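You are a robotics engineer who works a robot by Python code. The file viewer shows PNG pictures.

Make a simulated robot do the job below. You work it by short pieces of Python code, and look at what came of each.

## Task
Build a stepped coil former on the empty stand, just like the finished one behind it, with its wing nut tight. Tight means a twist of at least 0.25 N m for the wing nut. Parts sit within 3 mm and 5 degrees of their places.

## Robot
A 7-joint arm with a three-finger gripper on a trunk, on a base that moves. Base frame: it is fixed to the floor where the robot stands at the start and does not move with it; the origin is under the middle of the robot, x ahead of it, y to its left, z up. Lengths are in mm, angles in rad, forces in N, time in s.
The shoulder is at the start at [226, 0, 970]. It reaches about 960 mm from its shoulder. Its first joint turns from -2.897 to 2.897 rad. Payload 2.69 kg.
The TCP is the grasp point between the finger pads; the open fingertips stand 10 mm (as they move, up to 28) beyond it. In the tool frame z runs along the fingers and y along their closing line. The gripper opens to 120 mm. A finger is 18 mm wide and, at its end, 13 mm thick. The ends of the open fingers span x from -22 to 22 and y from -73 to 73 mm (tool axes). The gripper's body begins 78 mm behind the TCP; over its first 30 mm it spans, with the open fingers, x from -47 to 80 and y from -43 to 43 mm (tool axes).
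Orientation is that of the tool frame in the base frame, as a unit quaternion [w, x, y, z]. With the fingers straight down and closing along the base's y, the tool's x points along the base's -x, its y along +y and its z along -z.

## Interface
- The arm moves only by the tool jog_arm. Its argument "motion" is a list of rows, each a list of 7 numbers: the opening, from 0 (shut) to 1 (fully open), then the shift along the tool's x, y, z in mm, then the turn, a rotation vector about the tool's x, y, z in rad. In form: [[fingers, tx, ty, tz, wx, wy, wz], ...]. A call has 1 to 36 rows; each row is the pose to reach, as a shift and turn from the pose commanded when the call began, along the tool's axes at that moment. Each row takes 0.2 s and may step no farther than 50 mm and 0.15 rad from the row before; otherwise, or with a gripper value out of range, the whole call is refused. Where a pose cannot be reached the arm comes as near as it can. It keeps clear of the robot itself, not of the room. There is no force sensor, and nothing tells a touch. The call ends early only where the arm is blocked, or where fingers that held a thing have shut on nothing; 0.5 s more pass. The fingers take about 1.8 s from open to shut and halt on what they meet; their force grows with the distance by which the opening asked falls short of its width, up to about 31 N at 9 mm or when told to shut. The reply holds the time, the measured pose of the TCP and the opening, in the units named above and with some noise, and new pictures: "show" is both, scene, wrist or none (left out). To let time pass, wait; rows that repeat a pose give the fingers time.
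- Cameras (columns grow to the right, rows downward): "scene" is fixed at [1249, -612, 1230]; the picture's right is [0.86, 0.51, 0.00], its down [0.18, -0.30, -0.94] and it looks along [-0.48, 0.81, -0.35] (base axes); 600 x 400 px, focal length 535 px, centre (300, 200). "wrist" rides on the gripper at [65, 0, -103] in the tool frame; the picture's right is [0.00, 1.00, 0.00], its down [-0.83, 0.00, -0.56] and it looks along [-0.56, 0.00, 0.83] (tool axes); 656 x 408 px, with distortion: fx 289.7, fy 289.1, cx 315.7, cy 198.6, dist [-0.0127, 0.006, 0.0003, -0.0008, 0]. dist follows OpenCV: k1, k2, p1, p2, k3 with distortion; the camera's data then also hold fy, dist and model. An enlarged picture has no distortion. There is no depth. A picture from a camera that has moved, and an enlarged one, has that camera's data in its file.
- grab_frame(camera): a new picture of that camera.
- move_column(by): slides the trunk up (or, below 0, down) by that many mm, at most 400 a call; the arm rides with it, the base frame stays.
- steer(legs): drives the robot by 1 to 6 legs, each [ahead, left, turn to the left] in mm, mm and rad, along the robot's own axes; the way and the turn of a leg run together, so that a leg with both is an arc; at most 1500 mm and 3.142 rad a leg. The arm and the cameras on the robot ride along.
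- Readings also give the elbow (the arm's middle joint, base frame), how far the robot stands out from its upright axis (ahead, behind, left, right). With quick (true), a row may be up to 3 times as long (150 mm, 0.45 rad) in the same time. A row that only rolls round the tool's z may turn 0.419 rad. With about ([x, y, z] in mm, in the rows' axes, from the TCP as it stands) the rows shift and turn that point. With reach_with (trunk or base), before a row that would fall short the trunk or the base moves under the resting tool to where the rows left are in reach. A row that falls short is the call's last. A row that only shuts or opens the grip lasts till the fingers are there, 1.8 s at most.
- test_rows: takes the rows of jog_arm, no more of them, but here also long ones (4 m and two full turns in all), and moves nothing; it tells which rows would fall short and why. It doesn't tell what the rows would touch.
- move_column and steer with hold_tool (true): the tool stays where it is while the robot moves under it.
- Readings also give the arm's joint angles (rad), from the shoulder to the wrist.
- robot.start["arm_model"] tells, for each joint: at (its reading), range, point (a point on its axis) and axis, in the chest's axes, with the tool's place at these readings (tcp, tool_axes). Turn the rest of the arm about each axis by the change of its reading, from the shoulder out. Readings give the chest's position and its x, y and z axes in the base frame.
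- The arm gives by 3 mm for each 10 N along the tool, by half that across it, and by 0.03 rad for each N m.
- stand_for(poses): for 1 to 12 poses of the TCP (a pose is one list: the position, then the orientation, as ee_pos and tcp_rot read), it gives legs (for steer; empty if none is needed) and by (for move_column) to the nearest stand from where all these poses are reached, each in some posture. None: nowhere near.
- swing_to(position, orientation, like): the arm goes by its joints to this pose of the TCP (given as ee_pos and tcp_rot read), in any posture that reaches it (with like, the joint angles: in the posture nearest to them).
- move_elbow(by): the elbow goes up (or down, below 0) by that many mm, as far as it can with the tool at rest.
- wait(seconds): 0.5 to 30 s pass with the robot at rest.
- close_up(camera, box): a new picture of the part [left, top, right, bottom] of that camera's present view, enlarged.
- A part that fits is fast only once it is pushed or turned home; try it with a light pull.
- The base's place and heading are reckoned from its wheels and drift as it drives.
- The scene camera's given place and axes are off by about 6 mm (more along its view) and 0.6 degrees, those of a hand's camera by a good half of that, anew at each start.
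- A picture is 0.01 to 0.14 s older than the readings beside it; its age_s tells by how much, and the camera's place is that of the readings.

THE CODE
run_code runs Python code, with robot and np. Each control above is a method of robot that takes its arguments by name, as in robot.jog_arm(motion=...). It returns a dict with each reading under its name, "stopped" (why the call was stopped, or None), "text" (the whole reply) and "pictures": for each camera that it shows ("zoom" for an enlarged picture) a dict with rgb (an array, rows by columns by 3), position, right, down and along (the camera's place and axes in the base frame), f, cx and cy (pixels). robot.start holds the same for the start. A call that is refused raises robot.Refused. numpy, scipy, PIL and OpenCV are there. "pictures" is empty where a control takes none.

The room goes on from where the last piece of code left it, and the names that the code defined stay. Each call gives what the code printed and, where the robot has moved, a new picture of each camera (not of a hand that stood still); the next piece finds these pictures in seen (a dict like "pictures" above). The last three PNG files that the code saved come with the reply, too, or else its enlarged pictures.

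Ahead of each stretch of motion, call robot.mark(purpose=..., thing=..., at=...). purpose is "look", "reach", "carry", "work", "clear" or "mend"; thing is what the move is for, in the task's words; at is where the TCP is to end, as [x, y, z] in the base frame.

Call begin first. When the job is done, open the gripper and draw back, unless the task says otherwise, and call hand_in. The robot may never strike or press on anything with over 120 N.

Request:
begin()

```text
The code runs in /workdir/runs/start0.
clock: 0.0
ee_pos: [570.4, -48.9, 1021.4]
tcp_rot: [0.0, 0.0, 1.0, 0.0]
finger_gap: 119.8
joint angles: [-0.918, 1.855, 0.927, 1.991, 1.002, 1.995, 1.847]
elbow: [455.5, 253.6, 1092.9]
trunk travel left (down, up): [-547.0, 66.0]
robot x, y, heading: [1.6, 0.6, 0.001]
stands out: [618.0, 306.0, 323.0, 306.0]
chest position: [126.1, -1.1, 970.3]
chest axes: [[1.0, 0.0, 0.0], [0.0, 1.0, 0.0], [0.0, 0.0, 1.0]]
at 0 s; pictures: scene, wrist
```

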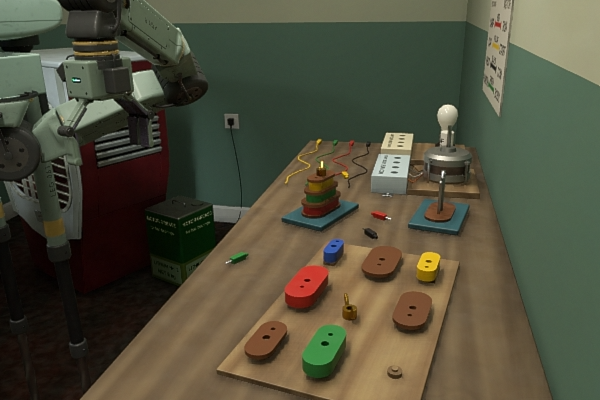

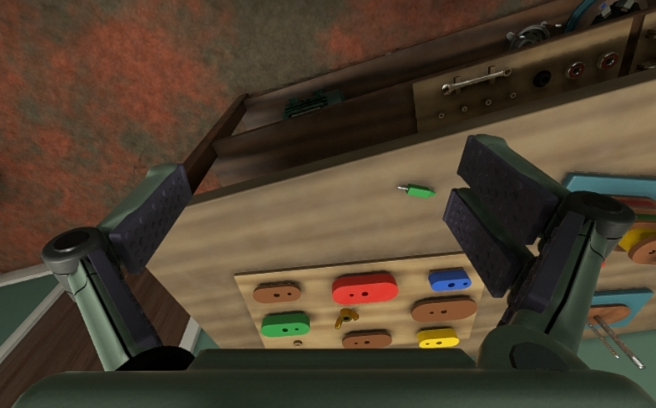

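```python
from PIL import Image
import json
s=robot.start
for k,v in s.items():
    if k!='pictures': print(k,v)
for c,p in s['pictures'].items():
    print(c,{k:v for k,v in p.items() if k!='rgb'})
def save(p,name,scale=1):
    im=Image.fromarray(p['rgb'])
    if scale!=1: im=im.resize((int(im.width*scale),int(im.height*scale)),Image.LANCZOS)
    im.save(name)
z1=robot.close_up(camera='scene',box=[270,150,370,240])['pictures']['zoom']
z2=robot.close_up(camera='scene',box=[390,155,490,245])['pictures']['zoom']
z3=robot.close_up(camera='scene',box=[210,225,470,400])['pictures']['zoom']
for i,z in enumerate([z1,z2,z3]):
    print(z['rgb'].shape,{k:v for k,v in z.items() if k!='rgb'})
    save(z,f'z{i}.png')
```

```text
stopped None
text clock: 0.0
ee_pos: [570.4, -48.9, 1021.4]
tcp_rot: [0.0, 0.0, 1.0, 0.0]
finger_gap: 119.8
joint angles: [-0.918, 1.855, 0.927, 1.991, 1.002, 1.995, 1.847]
elbow: [455.5, 253.6, 1092.9]
trunk travel left (down, up): [-547.0, 66.0]
robot x, y, heading: [1.6, 0.6, 0.001]
stands out: [618.0, 306.0, 323.0, 306.0]
chest position: [126.1, -1.1, 970.3]
chest axes: [[1.0, 0.0, 0.0], [0.0, 1.0, 0.0], [0.0, 0.0, 1.0]]
clock 0.0
ee_pos [570.4, -48.9, 1021.4]
tcp_rot [0.0, 0.0, 1.0, 0.0]
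finger_gap 119.8
joint angles [-0.918, 1.855, 0.927, 1.991, 1.002, 1.995, 1.847]
elbow [455.5, 253.6, 1092.9]
trunk travel left (down, up) [-547.0, 66.0]
robot x, y, heading [1.6, 0.6, 0.001]
stands out [618.0, 306.0, 323.0, 306.0]
chest position [126.1, -1.1, 970.3]
chest axes [[1.0, 0.0, 0.0], [0.0, 1.0, 0.0], [0.0, 0.0, 1.0]]
arm_model {'at': [-0.91787, 1.85511, 0.92625, 1.99072, 1.00112, 1.99543, 1.84726], 'range': [[-2.86234, 2.86234], [-1.15192, 2.16421], [-2.56563, 2.56563], [0.03491, 2.56563], [-2.86234, 2.86234], [-2.00713, 2.00713], [-3.00197, 3.00197]], 'point': [[100.0, 0.0, 100.0], [100.0, 0.0, 0.0], [163.0, 82.3, 30.3], [328.7, 252.6, 121.3], [383.8, 167.3, 186.2], [444.6, -47.3, 287.1], [444.6, -47.3, 217.1]], 'axis': [[0.0, 0.0, -1.0], [0.7943, -0.6076, 0.0], [0.5832, 0.7624, 0.2805], [0.6135, -0.1869, -0.7673], [0.2484, -0.8766, 0.4122], [0.9621, 0.2727, -0.0001], [0.0, -0.0002, -1.0]], 'slides': [False, False, False, False, False, False, False], 'tcp': [444.6, -47.4, 51.7], 'tool_axes': [[-1.0, 0.0003, 0.0], [0.0003, 1.0, -0.0002], [0.0, -0.0002, -1.0]]}
scene {'position': array([1249., -612., 1230.]), 'right': array([0.8617, 0.5074, 0.    ]), 'down': array([ 0.1768, -0.3003, -0.9373]), 'along': array([-0.4755,  0.8077, -0.3485]), 'f': 535.2, 'cx': 300.0, 'cy': 200.0, 'age_s': 0.056}
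wrist {'position': array([ 505.8,  -47.8, 1125.6]), 'right': array([-4.6e-03,  1.0e+00,  4.0e-04]), 'down': array([0.8308, 0.0036, 0.5564]), 'along': array([ 0.5564,  0.0029, -0.8308]), 'f': 289.7, 'cx': 315.7, 'cy': 198.6, 'fy': 289.1, 'dist': array([-0.0127,  0.006 ,  0.0003, -0.0008,  0.    ]), 'model': 'radial', 'age_s': 0.034}
(400, 600, 3) {'position': array([1249., -612., 1230.]), 'right': array([0.8617, 0.5074, 0.    ]), 'down': array([ 0.1768, -0.3003, -0.9373]), 'along': array([-0.4755,  0.8077, -0.3485]), 'f': 2378.5, 'cx': 211.1, 'cy': 222.2, 'age_s': 0.056}
(400, 600, 3) {'position': array([1249., -612., 1230.]), 'right': array([0.8617, 0.5074, 0.    ]), 'down': array([ 0.1768, -0.3003, -0.9373]), 'along': array([-0.4755,  0.8077, -0.3485]), 'f': 2378.5, 'cx': -322.2, 'cy': 200.0, 'age_s': 0.056}
(400, 600, 3) {'position': array([1249., -612., 1230.]), 'right': array([0.8617, 0.5074, 0.    ]), 'down': array([ 0.1768, -0.3003, -0.9373]), 'along': array([-0.4755,  0.8077, -0.3485]), 'f': 1223.2, 'cx': 208.6, 'cy': -57.1, 'age_s': 0.056}
at 0 s; pictures: z0.png, z1.png, z2.png
```

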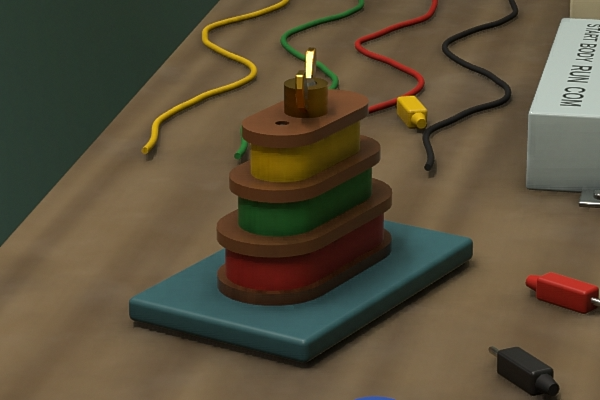

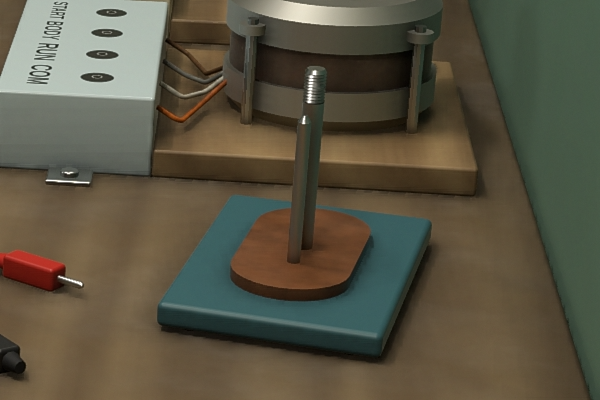

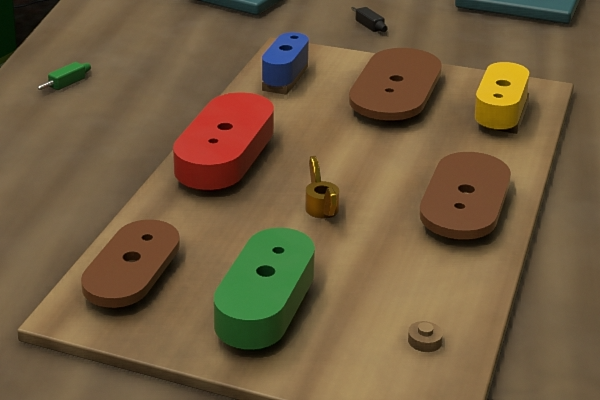

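```python
def zoom(cam,box,name=None,scale=1):
    z=robot.close_up(camera=cam,box=[int(b) for b in box])['pictures']['zoom']
    if name: save(z,name,scale)
    return z
w1=zoom('wrist',[230,250,400,356],'w1.png',1.5)
w2=zoom('wrist',[340,250,510,356],'w2.png',1.5)
w3=zoom('wrist',[456,170,656,400],'w3.png',1.5)
for z in (w1,w2,w3): print(z['rgb'].shape,{k:v for k,v in z.items() if k!='rgb'})
```

```text
(412, 656, 3) {'position': array([ 505.8,  -47.8, 1125.6]), 'right': array([-4.6e-03,  1.0e+00,  4.0e-04]), 'down': array([0.8308, 0.0036, 0.5564]), 'along': array([ 0.5564,  0.0029, -0.8308]), 'f': 1113.7, 'cx': 330.2, 'cy': -197.8, 'age_s': 0.034}
(412, 656, 3) {'position': array([ 505.8,  -47.8, 1125.6]), 'right': array([-4.6e-03,  1.0e+00,  4.0e-04]), 'down': array([0.8308, 0.0036, 0.5564]), 'along': array([ 0.5564,  0.0029, -0.8308]), 'f': 1107.6, 'cx': -93.0, 'cy': -196.4, 'age_s': 0.034}
(412, 656, 3) {'position': array([ 505.8,  -47.8, 1125.6]), 'right': array([-4.6e-03,  1.0e+00,  4.0e-04]), 'down': array([0.8308, 0.0036, 0.5564]), 'along': array([ 0.5564,  0.0029, -0.8308]), 'f': 513.4, 'cx': 43.9, 'cy': 51.4, 'age_s': 0.034}
at 0 s; pictures: w1.png, w2.png, w3.png
```

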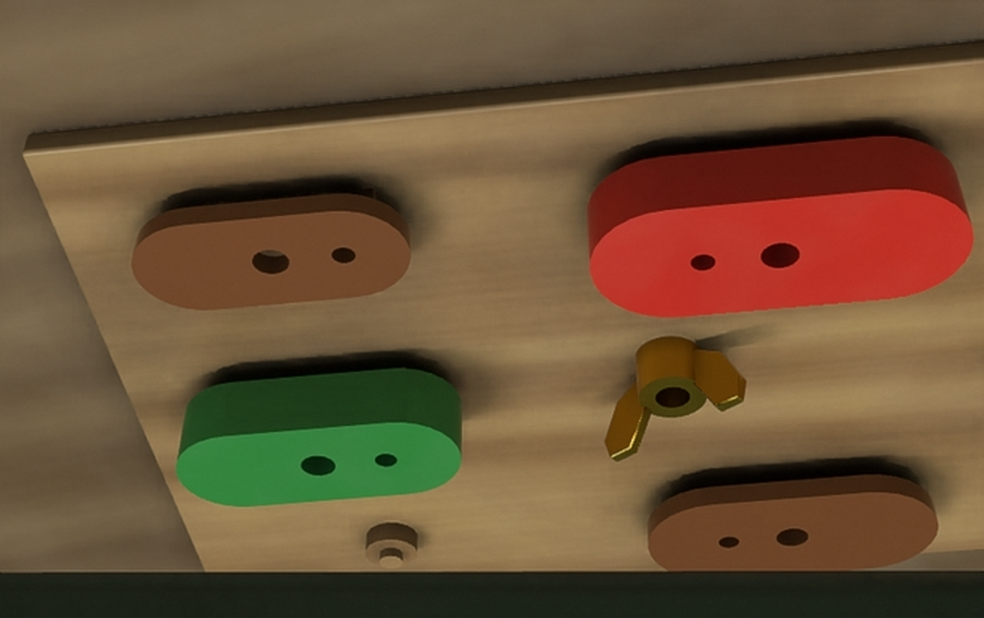

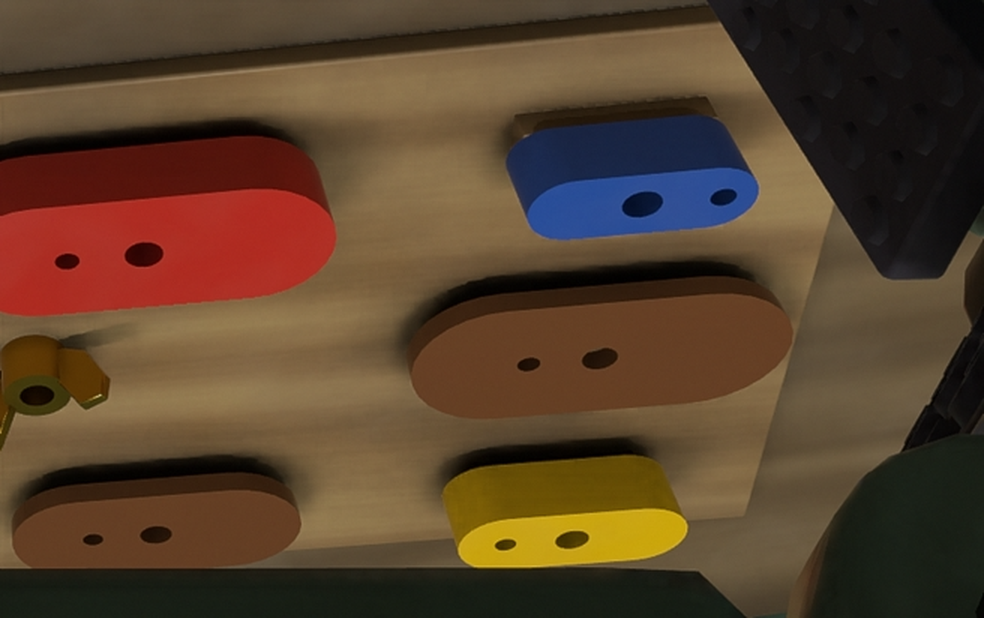

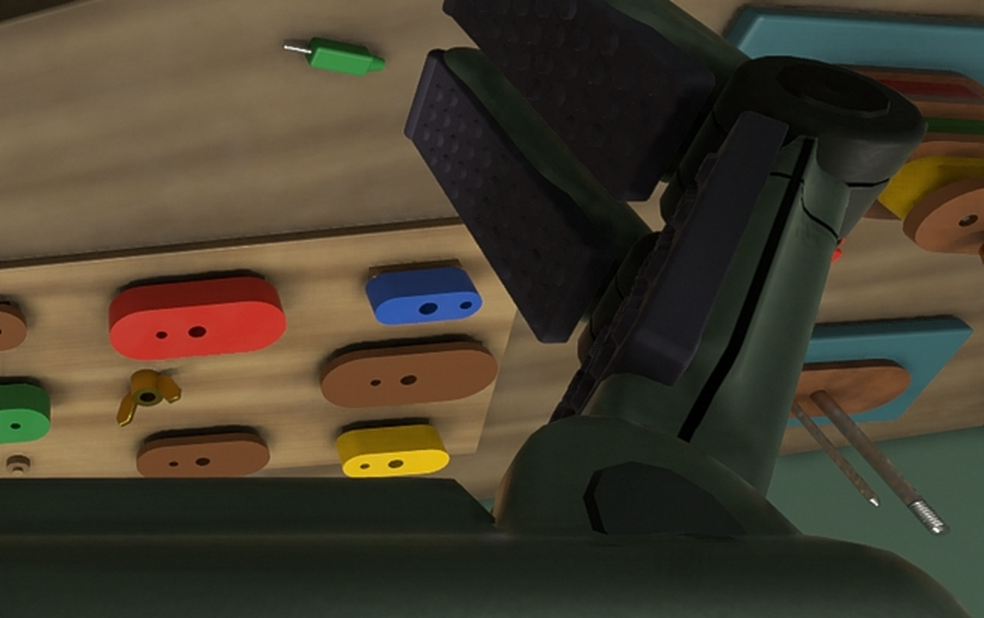

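```python
import cv2
from scipy.spatial.transform import Rotation as Rot
np.set_printoptions(precision=2,suppress=True,linewidth=160)
def ray(p,u,v):
    f=p['f']; fy=p.get('fy',f)
    if p.get('dist') is not None:
        K=np.array([[f,0,p['cx']],[0,fy,p['cy']],[0,0,1.]])
        x,y=cv2.undistortPoints(np.array([[[u,v]]],float),K,np.array(p['dist'],float))[0,0]
    else:
        x=(u-p['cx'])/f; y=(v-p['cy'])/fy
    d=np.array(p['along'])+x*np.array(p['right'])+y*np.array(p['down'])
    return np.array(p['position'],float),d/np.linalg.norm(d)
def proj(p,X):
    X=np.atleast_2d(X)-np.array(p['position'])
    z=X@p['along']; x=X@p['right']/z; y=X@p['down']/z
    if p.get('dist') is not None:
        k1,k2,p1,p2,k3=p['dist']; r2=x*x+y*y; s=1+k1*r2+k2*r2*r2
        x,y=x*s+2*p1*x*y+p2*(r2+2*x*x),y*s+p1*(r2+2*y*y)+2*p2*x*y
    return np.stack([p['cx']+p['f']*x,p['cy']+p.get('fy',p['f'])*y],1).squeeze()
def tri(*rays):
    A=np.zeros((3,3));b=np.zeros(3)
    for o,d in rays:
        M=np.eye(3)-np.outer(d,d);A+=M;b+=M@o
    X=np.linalg.solve(A,b)
    return X,np.array([np.linalg.norm(np.cross(X-o,d)) for o,d in rays])
def onz(p,u,v,z):
    o,d=ray(p,u,v); return o+d*(z-o[2])/d[2]
pts={'red':((z3,225,126),(w1,780,255)),'red_s':((z3,213,141),(w1,703,262)),
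'fS':((z3,131,257),(w1,270,261)),'fS_s':((z3,147,237),(w1,343,255)),
'green':((z3,265,271),(w1,318,465)),'green_s':((z3,278,250),(w1,385,460)),
'fM':((z3,466,188),(w1,792,537)),'fM_s':((z3,459,206),(w1,729,542)),
'fL':((z3,396,78),(w2,599,358)),'fL_s':((z3,389,90),(w2,528,364)),
'yel':((z3,502,83),(w2,572,539)),'yel_s':((z3,498,96),(w2,505,544)),
'blue':((z3,285,47),(w2,642,204)),'blue_s':((z3,293,37),(w2,723,197)),
'nut':((z3,322,190),(w1,672,397)),
'corner':((z3,19,331),(w1,24,153)),
'peg':((z3,425,326),(w1,391,561)),
'stud':((z2,315,68),(w3,941,528)),'pin':((z2,305,116),(w3,877,504)),
'studb':((z2,304,245),(w3,819,396)),
}
for k,(a,b) in pts.items():
    X,e=tri(ray(*a),ray(b[0],b[1]/1.5,b[2]/1.5)); print(k,X,e)
```

```text
red [886.39  30.32 825.65] [3.4 3.4]
red_s [889.53   9.17 825.44] [3.61 3.61]
fS [ 906.27 -113.34  813.07] [3.42 3.42]
fS_s [903.24 -92.   813.3 ] [3.32 3.32]
green [ 987.59 -102.28  825.92] [2.95 2.95]
green_s [984.64 -81.34 826.11] [2.82 2.82]
fM [1048.46   53.21  814.49] [1.88 1.88]
fM_s [1051.6    32.13  814.16] [2.25 2.25]
fL [950.16 177.62 814.1 ] [2.68 2.68]
fL_s [953.26 156.68 814.08] [2.71 2.71]
yel [1028.64  184.45  826.66] [2.14 2.14]
yel_s [1032.42  163.68  826.33] [2.06 2.06]
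blue [864.09 162.4  826.16] [3.46 3.46]
blue_s [860.79 183.01 826.09] [3.83 3.83]
nut [970.23   7.3  813.74] [2.9 2.9]
corner [ 879.5  -184.01  797.35] [3.2 3.2]
peg [1073.74  -82.42  809.03] [1.93 1.93]
stud [965.71 457.9  900.84] [1.12 1.12]
pin [969.18 436.28 884.74] [1.91 1.91]
studb [968.77 459.34 813.14] [2.37 2.37]
at 0 s; pictures: none, as the robot has not moved
```

```python
m1=zoom('scene',[285,155,360,222],'m1.png',2)
m2=zoom('scene',[400,162,480,229],'m2.png',2)
m3=zoom('scene',[325,285,375,325],'m3.png',2)
S0=s['pictures']['scene'];W0=s['pictures']['wrist']
for uv in [(190,205),(300,177),(450,138),(650,80),(148,268),(195,318)]:
    print(uv,onz(W0,*uv,790))
for uv in [(85,398),(240,218),(308,141),(478,150),(550,398)]:
    print(uv,onz(S0,*uv,790))
for uv in [(130,300),(305,340),(473,240)]:
    print('model',onz(z1,*uv,803))
for uv in [(158,305),(381,337),(432,220),(232,196)]:
    print('stand',onz(z2,*uv,803))
```

```text
(190, 205) [ 742.24 -224.65  790.  ]
(300, 177) [696.05 -67.63 790.  ]
(450, 138) [640.14 117.81 790.  ]
(650, 80) [571.38 320.95 790.  ]
(148, 268) [ 871.19 -325.35  790.  ]
(195, 318) [1009.99 -278.64  790.  ]
(85, 398) [ 770.4  -300.15  790.  ]
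(240, 218) [593.49 245.62 790.  ]
(308, 141) [383.78 910.56 790.  ]
(478, 150) [ 902.6  1081.85  790.  ]
(550, 398) [1244.2   -21.15  790.  ]
model [686.93 267.07 803.  ]
model [781.13 266.88 803.  ]
model [793.44 422.51 803.  ]
stand [927.31 370.28 803.  ]
stand [1025.62  385.69  803.  ]
stand [1008.44  545.5   803.  ]
stand [910.5  528.27 803.  ]
at 0 s; pictures: m1.png, m2.png, m3.png
```

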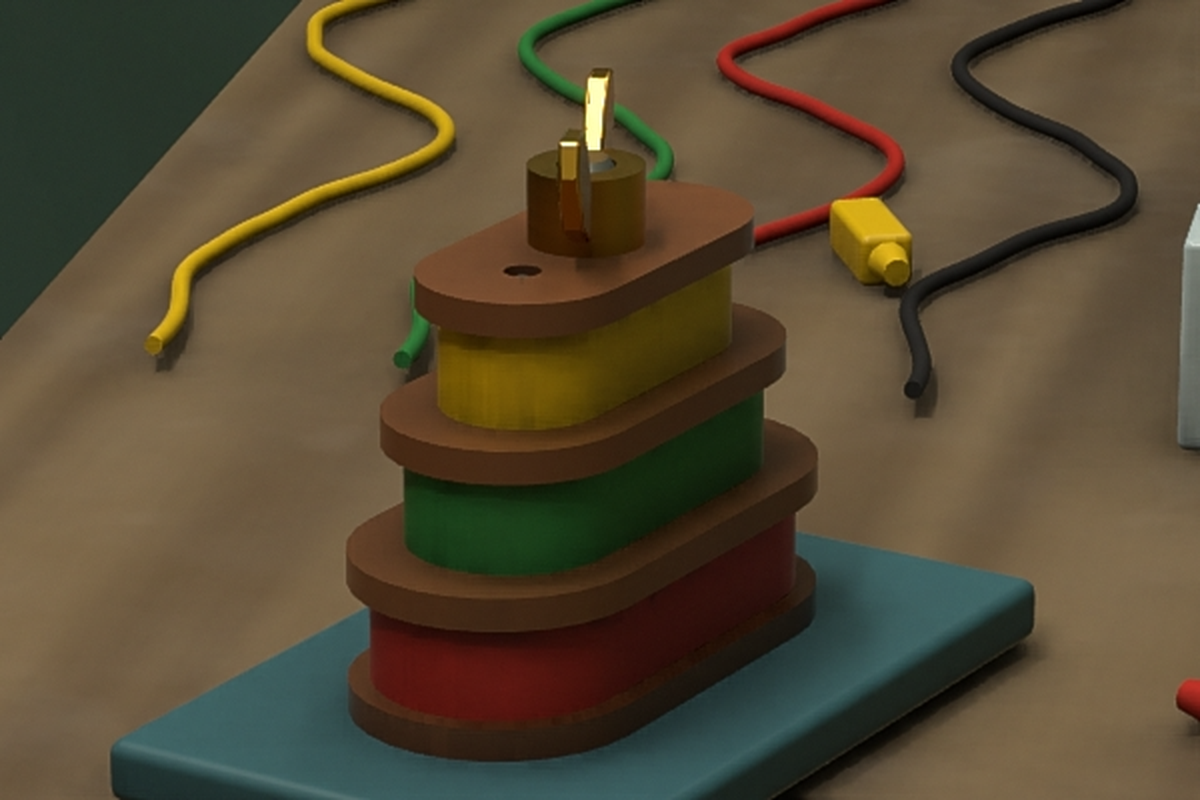

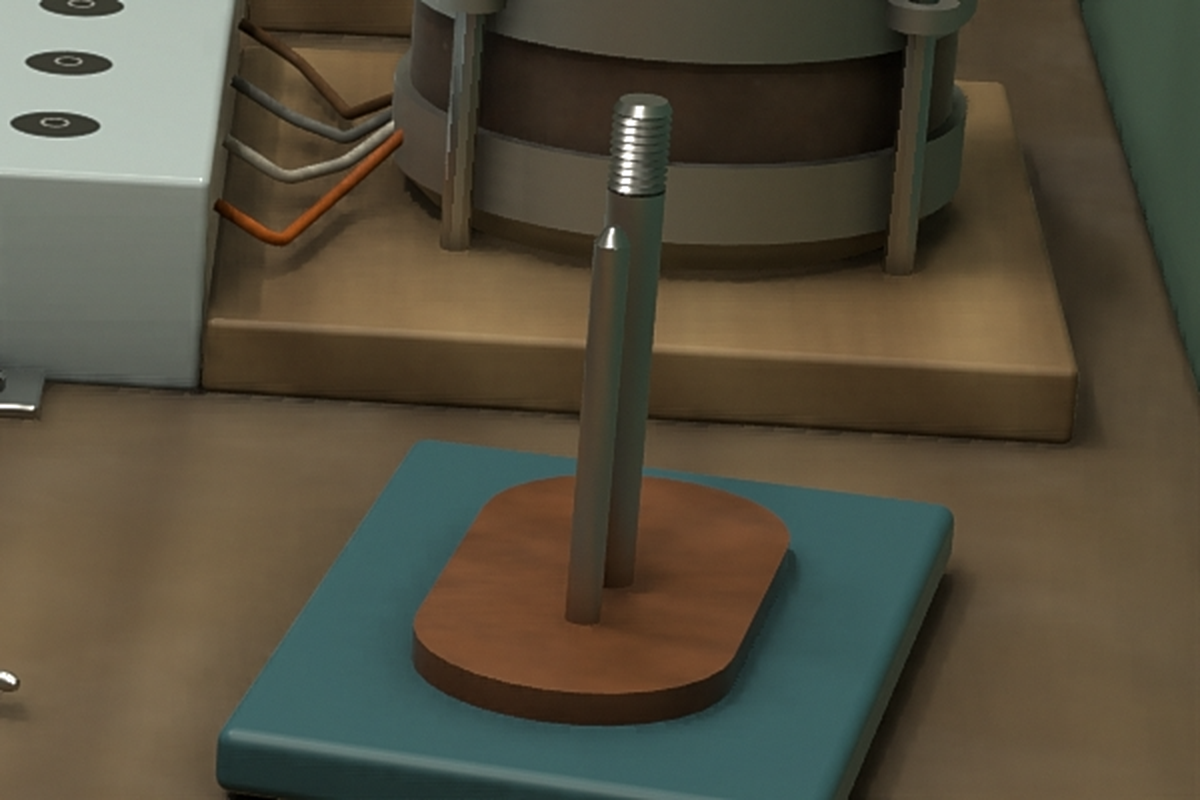

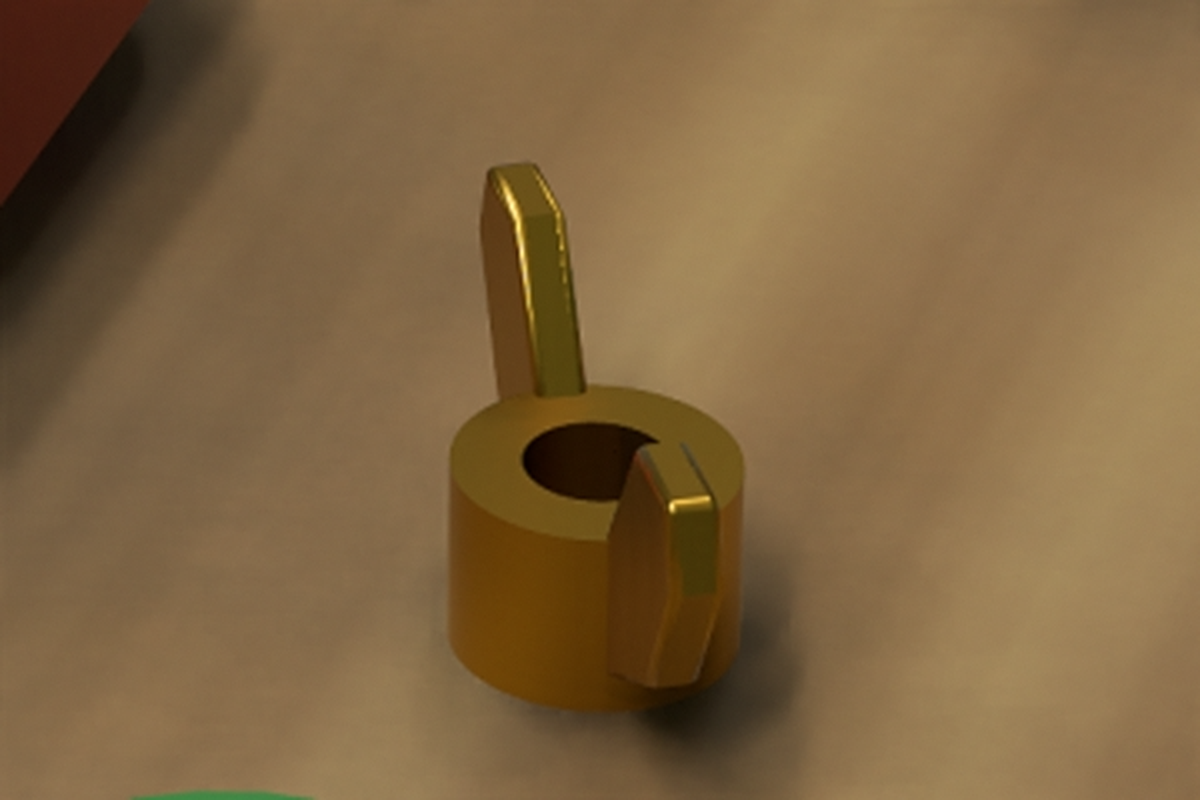

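```python
r1=zoom('scene',[0,0,240,160],'r1.png',1.7)
r2=zoom('scene',[370,350,420,390],'r2.png',1)
r3=zoom('scene',[0,130,240,400],'r3.png',1.5)
def Rdown(phi):
    # tool x points along azimuth phi, z down
    x=np.array([np.cos(phi),np.sin(phi),0]);z=np.array([0,0,-1.]);return np.stack([x,np.cross(z,x),z],1)
def q_of(R):
    q=Rot.from_matrix(R).as_quat();return [q[3],q[0],q[1],q[2]]
def R_of(q): return Rot.from_quat([q[1],q[2],q[3],q[0]]).as_matrix()
ph=np.radians(-81.5)
P=[[886,30,820],[906,-113,815],[988,-102,820],[1048,53,815],[950,178,815],[1029,184,820],[970,7,810],[967,458,825],[967,458,950]]
r=robot.stand_for(poses=[p+q_of(Rdown(ph)) for p in P]);print(r['text'])
```

```text
legs: [[300.0, 150.0, 0.0]]
by: 0.0
at 0 s; pictures: scene, wrist, r1.png, r2.png, r3.png
```

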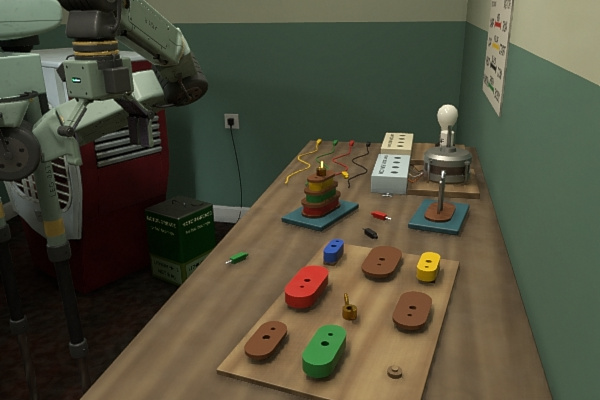

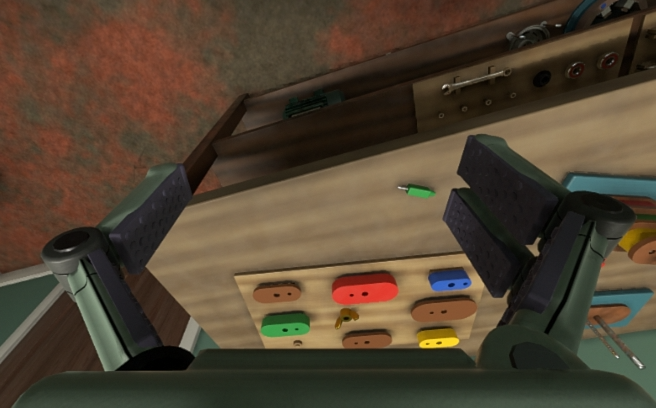

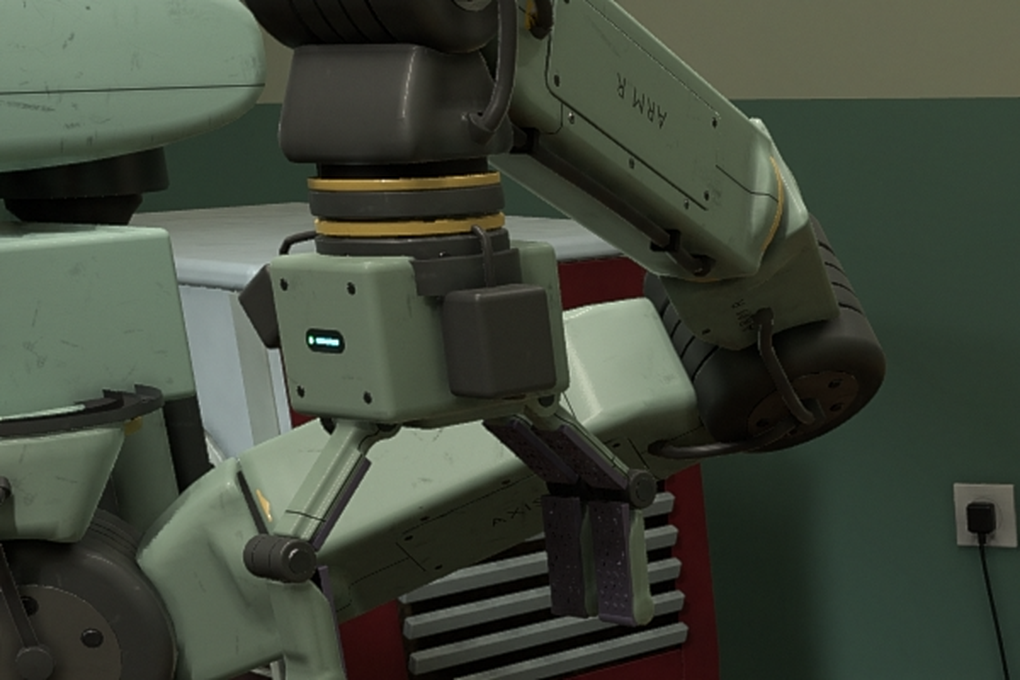

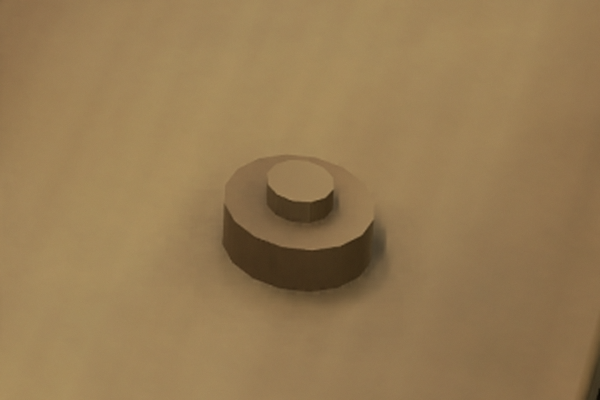

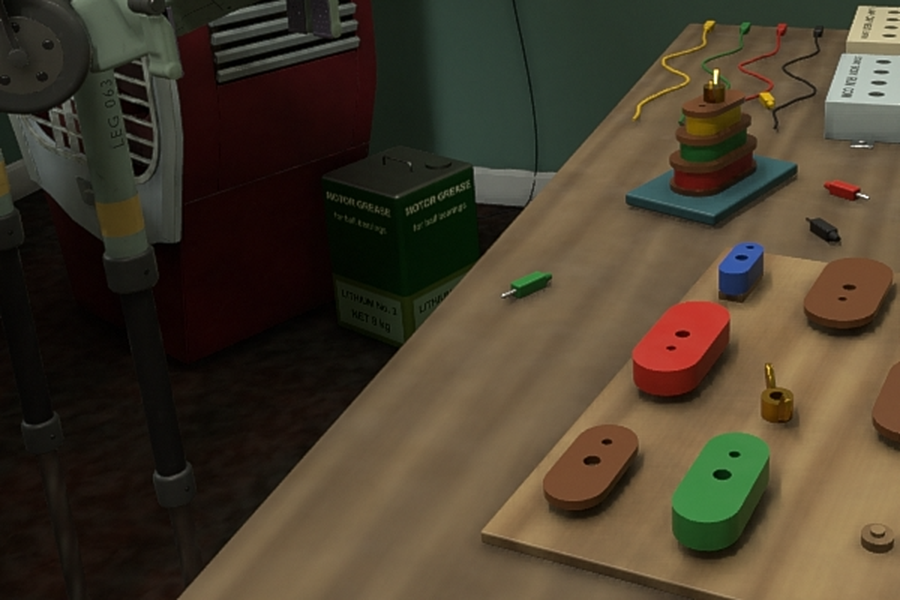

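```python
AM=s['arm_model']
q0=np.array(AM['at']);QR=np.array(AM['range']);PT=np.array(AM['point']);AX=np.array(AM['axis']);AX/=np.linalg.norm(AX,axis=1)[:,None]
TCP0=np.array(AM['tcp']);RT0=np.array(AM['tool_axes']).T
u_,_,v_=np.linalg.svd(RT0);RT0=u_@v_
def fk(q,full=False):
    R=np.eye(3);t=np.zeros(3);ps=[];axs=[]
    for i in range(7):
        ps.append(R@PT[i]+t);axs.append(R@AX[i])
        Ri=Rot.from_rotvec(AX[i]*(q[i]-q0[i])).as_matrix()
        t=t+R@(PT[i]-Ri@PT[i]);R=R@Ri
    p=R@TCP0+t;Rt=R@RT0
    if full:
        J=np.array([np.r_[np.cross(a,p-pp),a*300] for a,pp in zip(axs,ps)]).T
        return p,Rt,J,ps
    return p,Rt
from scipy.optimize import least_squares
def ik(p,R,qs,base,hz=970.3,w=1.0):
    Rb=Rot.from_rotvec([0,0,base[2]]).as_matrix();c=np.array([base[0],base[1],0])+Rb@[126,0,hz]
    pl=Rb.T@(np.array(p)-c);Rl=Rb.T@R
    mid=QR.mean(1);half=(QR[:,1]-QR[:,0])/2
    def f(q):
        pp,RR=fk(q)
        return np.r_[pp-pl,300*Rot.from_matrix(RR@Rl.T).as_rotvec(),w*((q-mid)/half)**4,0.3*(q-qs)]
    r=least_squares(f,np.clip(qs,QR[:,0]+1e-3,QR[:,1]-1e-3),bounds=(QR[:,0],QR[:,1]))
    el=Rb@fk(r.x,True)[3][3]+c
    return r.x,np.linalg.norm(r.fun[:6]),el
n=np.array([.954,.299]);t=np.array([-.299,.954])
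for nn,tt,h in [(280,-60,0.3),(280,-20,0.3),(280,-60,0.0)]:
  b=np.r_[nn*n+tt*t,h];print('base',b)
  for ph in (-81.5,98.5):
    qs=q0.copy();qs[6]+= -np.radians((ph-180+180)%360-180)
    if qs[6]>3: qs[6]-=2*np.pi
    for p in P:
        q,e,el=ik(p,Rdown(np.radians(ph)),qs,b);print(ph,p,q,round(e,1),el.round())
```

```text
base [285.06  26.48   0.3 ]
-81.5 [886, 30, 820] [-0.65  1.76  1.42  2.17  1.34  1.59  0.18] 0.0 [ 736.  359. 1042.]
-81.5 [906, -113, 815] [-0.22  1.75  1.48  1.95  1.37  1.58 -0.02] 0.0 [ 825.  239. 1039.]
-81.5 [988, -102, 820] [-0.18  1.76  1.52  1.69  1.38  1.6   0.2 ] 0.0 [ 831.  224. 1038.]
-81.5 [1048, 53, 815] [-0.43  1.75  1.54  1.59  1.39  1.6   0.56] 0.0 [ 788.  304. 1034.]
-81.5 [950, 178, 815] [-0.88  1.75  1.48  1.94  1.37  1.59  0.64] 0.0 [ 670.  406. 1037.]
-81.5 [1029, 184, 820] [-0.7   1.75  1.52  1.64  1.39  1.6   0.78] 0.0 [ 721.  373. 1037.]
-81.5 [970, 7, 810] [-0.47  1.74  1.5   1.88  1.39  1.58  0.31] 0.0 [ 780.  315. 1035.]
-81.5 [967, 458, 825] [-1.07  1.75  1.55  1.39  1.4   1.62  1.4 ] 0.0 [ 607.  433. 1036.]
-81.5 [967, 458, 950] [-1.02  1.91  1.45  1.23  1.28  1.8   1.46] 0.0 [ 620.  411. 1095.]
98.5 [886, 30, 820] [-0.66  1.84  1.46  2.17  1.29  1.51 -2.94] 0.0 [ 730.  356. 1068.]
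98.5 [906, -113, 815] [-0.2   2.16  1.78  1.95  1.05  1.2  -3.  ] 2.0 [ 783.  207. 1166.]
98.5 [988, -102, 820] [-0.18  1.82  1.57  1.69  1.33  1.54 -2.92] 0.0 [ 827.  222. 1058.]
98.5 [1048, 53, 815] [-0.43  1.77  1.56  1.59  1.37  1.58 -2.58] 0.0 [ 787.  303. 1041.]
98.5 [950, 178, 815] [-0.88  1.77  1.49  1.94  1.36  1.57 -2.49] 0.0 [ 669.  405. 1043.]
98.5 [1029, 184, 820] [-0.7   1.76  1.53  1.64  1.38  1.59 -2.36] 0.0 [ 720.  372. 1040.]
98.5 [970, 7, 810] [-0.47  1.79  1.54  1.88  1.35  1.53 -2.82] 0.0 [ 777.  313. 1050.]
98.5 [967, 458, 825] [-1.07  1.75  1.55  1.39  1.39  1.62 -1.75] 0.0 [ 607.  433. 1036.]
98.5 [967, 458, 950] [-1.02  1.91  1.45  1.22  1.28  1.8  -1.68] 0.0 [ 620.  411. 1095.]
base [273.1   64.64   0.3 ]
-81.5 [886, 30, 820] [-0.52  1.76  1.44  2.1   1.34  1.59  0.13] 0.0 [ 754.  367. 1042.]
-81.5 [906, -113, 815] [-0.11  1.75  1.5   1.85  1.38  1.59 -0.03] 0.0 [ 827.  240. 1038.]
-81.5 [988, -102, 820] [-0.06  1.75  1.54  1.58  1.39  1.6   0.2 ] 0.0 [ 832.  224. 1037.]
-81.5 [1048, 53, 815] [-0.33  1.74  1.55  1.52  1.4   1.6   0.53] 0.0 [ 796.  312. 1033.]
-81.5 [950, 178, 815] [-0.78  1.75  1.49  1.92  1.37  1.59  0.57] 0.0 [ 687.  426. 1037.]
-81.5 [1029, 184, 820] [-0.62  1.75  1.53  1.61  1.39  1.6   0.72] 0.0 [ 733.  390. 1037.]
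-81.5 [970, 7, 810] [-0.36  1.74  1.52  1.8   1.39  1.58  0.27] 0.0 [ 790.  321. 1034.]
-81.5 [967, 458, 825] [-1.03  1.75  1.54  1.45  1.39  1.62  1.3 ] 0.0 [ 606.  467. 1037.]
-81.5 [967, 458, 950] [-0.99  1.91  1.43  1.29  1.27  1.79  1.36] 0.0 [ 617.  446. 1096.]
98.5 [886, 30, 820] [-0.53  1.85  1.49  2.1   1.29  1.5  -2.99] 0.0 [ 747.  364. 1071.]
98.5 [906, -113, 815] [-0.07  2.16  1.84  1.84  1.02  1.2  -3.  ] 2.6 [ 785.  208. 1164.]
98.5 [988, -102, 820] [-0.06  1.81  1.6   1.58  1.33  1.54 -2.93] 0.0 [ 828.  223. 1056.]
98.5 [1048, 53, 815] [-0.33  1.77  1.57  1.52  1.37  1.58 -2.61] 0.0 [ 795.  311. 1041.]
98.5 [950, 178, 815] [-0.78  1.77  1.5   1.92  1.36  1.57 -2.57] 0.0 [ 686.  425. 1045.]
98.5 [1029, 184, 820] [-0.62  1.77  1.54  1.61  1.37  1.59 -2.42] 0.0 [ 732.  390. 1041.]
98.5 [970, 7, 810] [-0.36  1.8   1.56  1.8   1.35  1.53 -2.86] 0.0 [ 787.  319. 1051.]
98.5 [967, 458, 825] [-1.03  1.76  1.55  1.45  1.39  1.62 -1.84] 0.0 [ 606.  467. 1037.]
98.5 [967, 458, 950] [-0.99  1.91  1.43  1.29  1.27  1.79 -1.78] 0.0 [ 617.  446. 1096.]
base [285.06  26.48   0.  ]
-81.5 [886, 30, 820] [-1.14  1.75  1.41  2.22  1.33  1.59  0.33] 0.0 [ 689.  333. 1041.]
-81.5 [906, -113, 815] [-0.72  1.75  1.46  2.08  1.36  1.58  0.05] 0.0 [ 800.  233. 1039.]
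-81.5 [988, -102, 820] [-0.66  1.76  1.5   1.81  1.37  1.6   0.26] 0.0 [ 813.  214. 1039.]
-81.5 [1048, 53, 815] [-0.88  1.75  1.53  1.64  1.39  1.6   0.66] 0.0 [ 764.  277. 1034.]
-81.5 [950, 178, 815] [-1.31  1.75  1.48  1.92  1.38  1.59  0.8 ] 0.0 [ 637.  359. 1036.]
-81.5 [1029, 184, 820] [-1.12  1.75  1.53  1.62  1.39  1.61  0.91] 0.0 [ 698.  329. 1036.]
-81.5 [970, 7, 810] [-0.94  1.74  1.49  1.94  1.38  1.58  0.42] 0.0 [ 748.  292. 1035.]
-81.5 [967, 458, 825] [-1.36  1.75  1.58  1.2   1.4   1.63  1.58] 0.0 [ 618.  366. 1033.]
-81.5 [967, 458, 950] [-1.3   1.91  1.5   1.01  1.31  1.81  1.66] 0.0 [ 637.  343. 1093.]
98.5 [886, 30, 820] [-1.15  1.81  1.44  2.22  1.3   1.53 -2.79] 0.0 [ 685.  331. 1060.]
98.5 [906, -113, 815] [-0.73  2.04  1.62  2.08  1.18  1.31 -3.  ] 0.0 [ 775.  214. 1131.]
98.5 [988, -102, 820] [-0.66  1.81  1.54  1.81  1.33  1.54 -2.87] 0.0 [ 809.  212. 1057.]
98.5 [1048, 53, 815] [-0.88  1.76  1.55  1.64  1.38  1.58 -2.48] 0.0 [ 764.  276. 1040.]
98.5 [950, 178, 815] [-1.31  1.76  1.49  1.92  1.37  1.58 -2.34] 0.0 [ 637.  358. 1040.]
98.5 [1029, 184, 820] [-1.12  1.76  1.53  1.62  1.38  1.6  -2.23] 0.0 [ 698.  329. 1039.]
98.5 [970, 7, 810] [-0.94  1.78  1.52  1.94  1.36  1.55 -2.72] 0.0 [ 746.  291. 1047.]
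98.5 [967, 458, 825] [-1.36  1.75  1.58  1.2   1.4   1.63 -1.56] 0.0 [ 618.  366. 1034.]
98.5 [967, 458, 950] [-1.3   1.91  1.5   1.01  1.31  1.8  -1.48] 0.0 [ 637.  343. 1093.]
at 0 s; pictures: none, as the robot has not moved
```

```python
robot.mark(purpose='reach',thing='red step of the coil former',at=[886,30,820])
r=robot.move_column(by=55,hold_tool=True);print(r['text'])
r=robot.steer(legs=[[285,-15,0.3]]);print(r['text']);last=r
```

```text
clock: 1.5
ee_pos: [570.4, -48.9, 1020.9]
tcp_rot: [0.0, 0.0, 1.0, 0.0]
finger_gap: 119.8
joint angles: [-0.942, 1.772, 1.005, 2.103, 1.082, 1.929, 1.831]
elbow: [456.2, 266.2, 1117.1]
trunk travel left (down, up): [-602.0, 11.0]
robot x, y, heading: [1.6, 0.6, 0.001]
stands out: [618.0, 306.0, 334.0, 306.0]
chest position: [125.1, -0.5, 1025.0]
chest axes: [[1.0, 0.0, -0.0001], [0.0, 1.0, 0.0], [0.0001, 0.0, 1.0]]
clock: 3.8
ee_pos: [846.7, 154.3, 1021.6]
tcp_rot: [0.001, -0.151, 0.989, -0.001]
finger_gap: 119.8
joint angles: [-0.942, 1.773, 1.004, 2.103, 1.082, 1.929, 1.831]
elbow: [643.3, 417.3, 1117.4]
trunk travel left (down, up): [-602.0, 11.0]
robot x, y, heading: [287.4, 29.4, 0.306]
stands out: [618.0, 306.0, 334.0, 306.0]
chest position: [408.1, 66.9, 1023.7]
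chest axes: [[0.9541, 0.2994, -0.0004], [-0.2994, 0.9541, 0.0001], [0.0004, 0.0001, 1.0]]
at 4 s; pictures: scene, wrist
```

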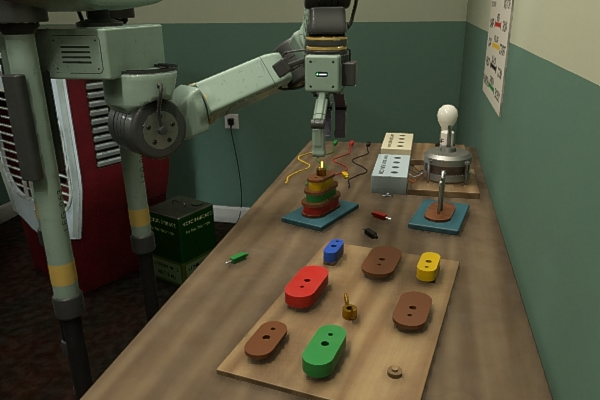

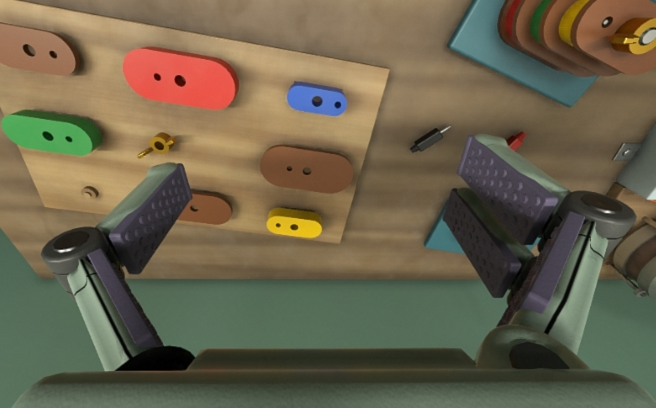

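```python
def camR(p):
    M=np.stack([p['right'],p['down'],p['along']],1);u,_,v=np.linalg.svd(M);return u@v
def mount(p,r):
    R=R_of(r['tcp_rot']);return R.T@(p['position']-np.array(r['ee_pos'])),R.T@camR(p)
np.set_printoptions(precision=4)
W1=robot.grab_frame(camera='wrist');print(W1['text']);W1=W1['pictures']['wrist']
print(mount(W0,s));print(mount(W1,last));print(mount(seen['wrist'],last))
np.set_printoptions(precision=2)
L={k:tri(ray(*a),ray(b[0],b[1]/1.5,b[2]/1.5))[0] for k,(a,b) in pts.items()}
def zoom_at(cam,full,X,k=6):
    u,v=proj(full,X);H,W=full['rgb'].shape[:2];w=W/k;h=H/k
    if not(0<u<W and 0<v<H): return None
    l=np.clip(u-w/2,0,W-w);t=np.clip(v-h/2,0,H-h)
    return zoom(cam,[round(l),round(t),round(l+w),round(t+h)])
parts=['red','fL','green','fM','yel','fS','blue','nut']
Z1={k:zoom_at('wrist',W1,L[k],4.5) for k in parts}
ZS={k:zoom_at('scene',S0,L[k],6) for k in parts}
def sheet(ims,name,cols=3,scale=0.7):
    ims=[cv2.resize(np.ascontiguousarray(i),None,fx=scale,fy=scale,interpolation=cv2.INTER_AREA if scale<1 else cv2.INTER_CUBIC) for i in ims]
    h=max(i.shape[0] for i in ims);w=max(i.shape[1] for i in ims);rows=(len(ims)+cols-1)//cols
    o=np.zeros((rows*h,cols*w,3),np.uint8)
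    for j,i in enumerate(ims): o[j//cols*h:j//cols*h+i.shape[0],j%cols*w:j%cols*w+i.shape[1]]=i
    Image.fromarray(o).save(name)
sheet([z['rgb'] for z in Z1.values()],'a.png');sheet([z['rgb'] for z in ZS.values()],'b.png')
zm=zoom('wrist',[480,0,656,110],'c.png',1.7)
```

```text
taken
(array([  64.6,    1.1, -104.2]), array([[ 0.0046, -0.8309, -0.5564],
       [ 1.    ,  0.0036,  0.0029],
       [-0.0004, -0.5565,  0.8309]]))
(array([  63.5971,    0.2132, -104.0074]), array([[ 0.0043, -0.8327, -0.5537],
       [ 1.    ,  0.0031,  0.003 ],
       [-0.0008, -0.5537,  0.8327]]))
(array([  63.5971,    0.2132, -104.0074]), array([[ 0.0043, -0.8327, -0.5537],
       [ 1.    ,  0.0031,  0.003 ],
       [-0.0008, -0.5537,  0.8327]]))
at 4 s; pictures: a.png, b.png, c.png
```

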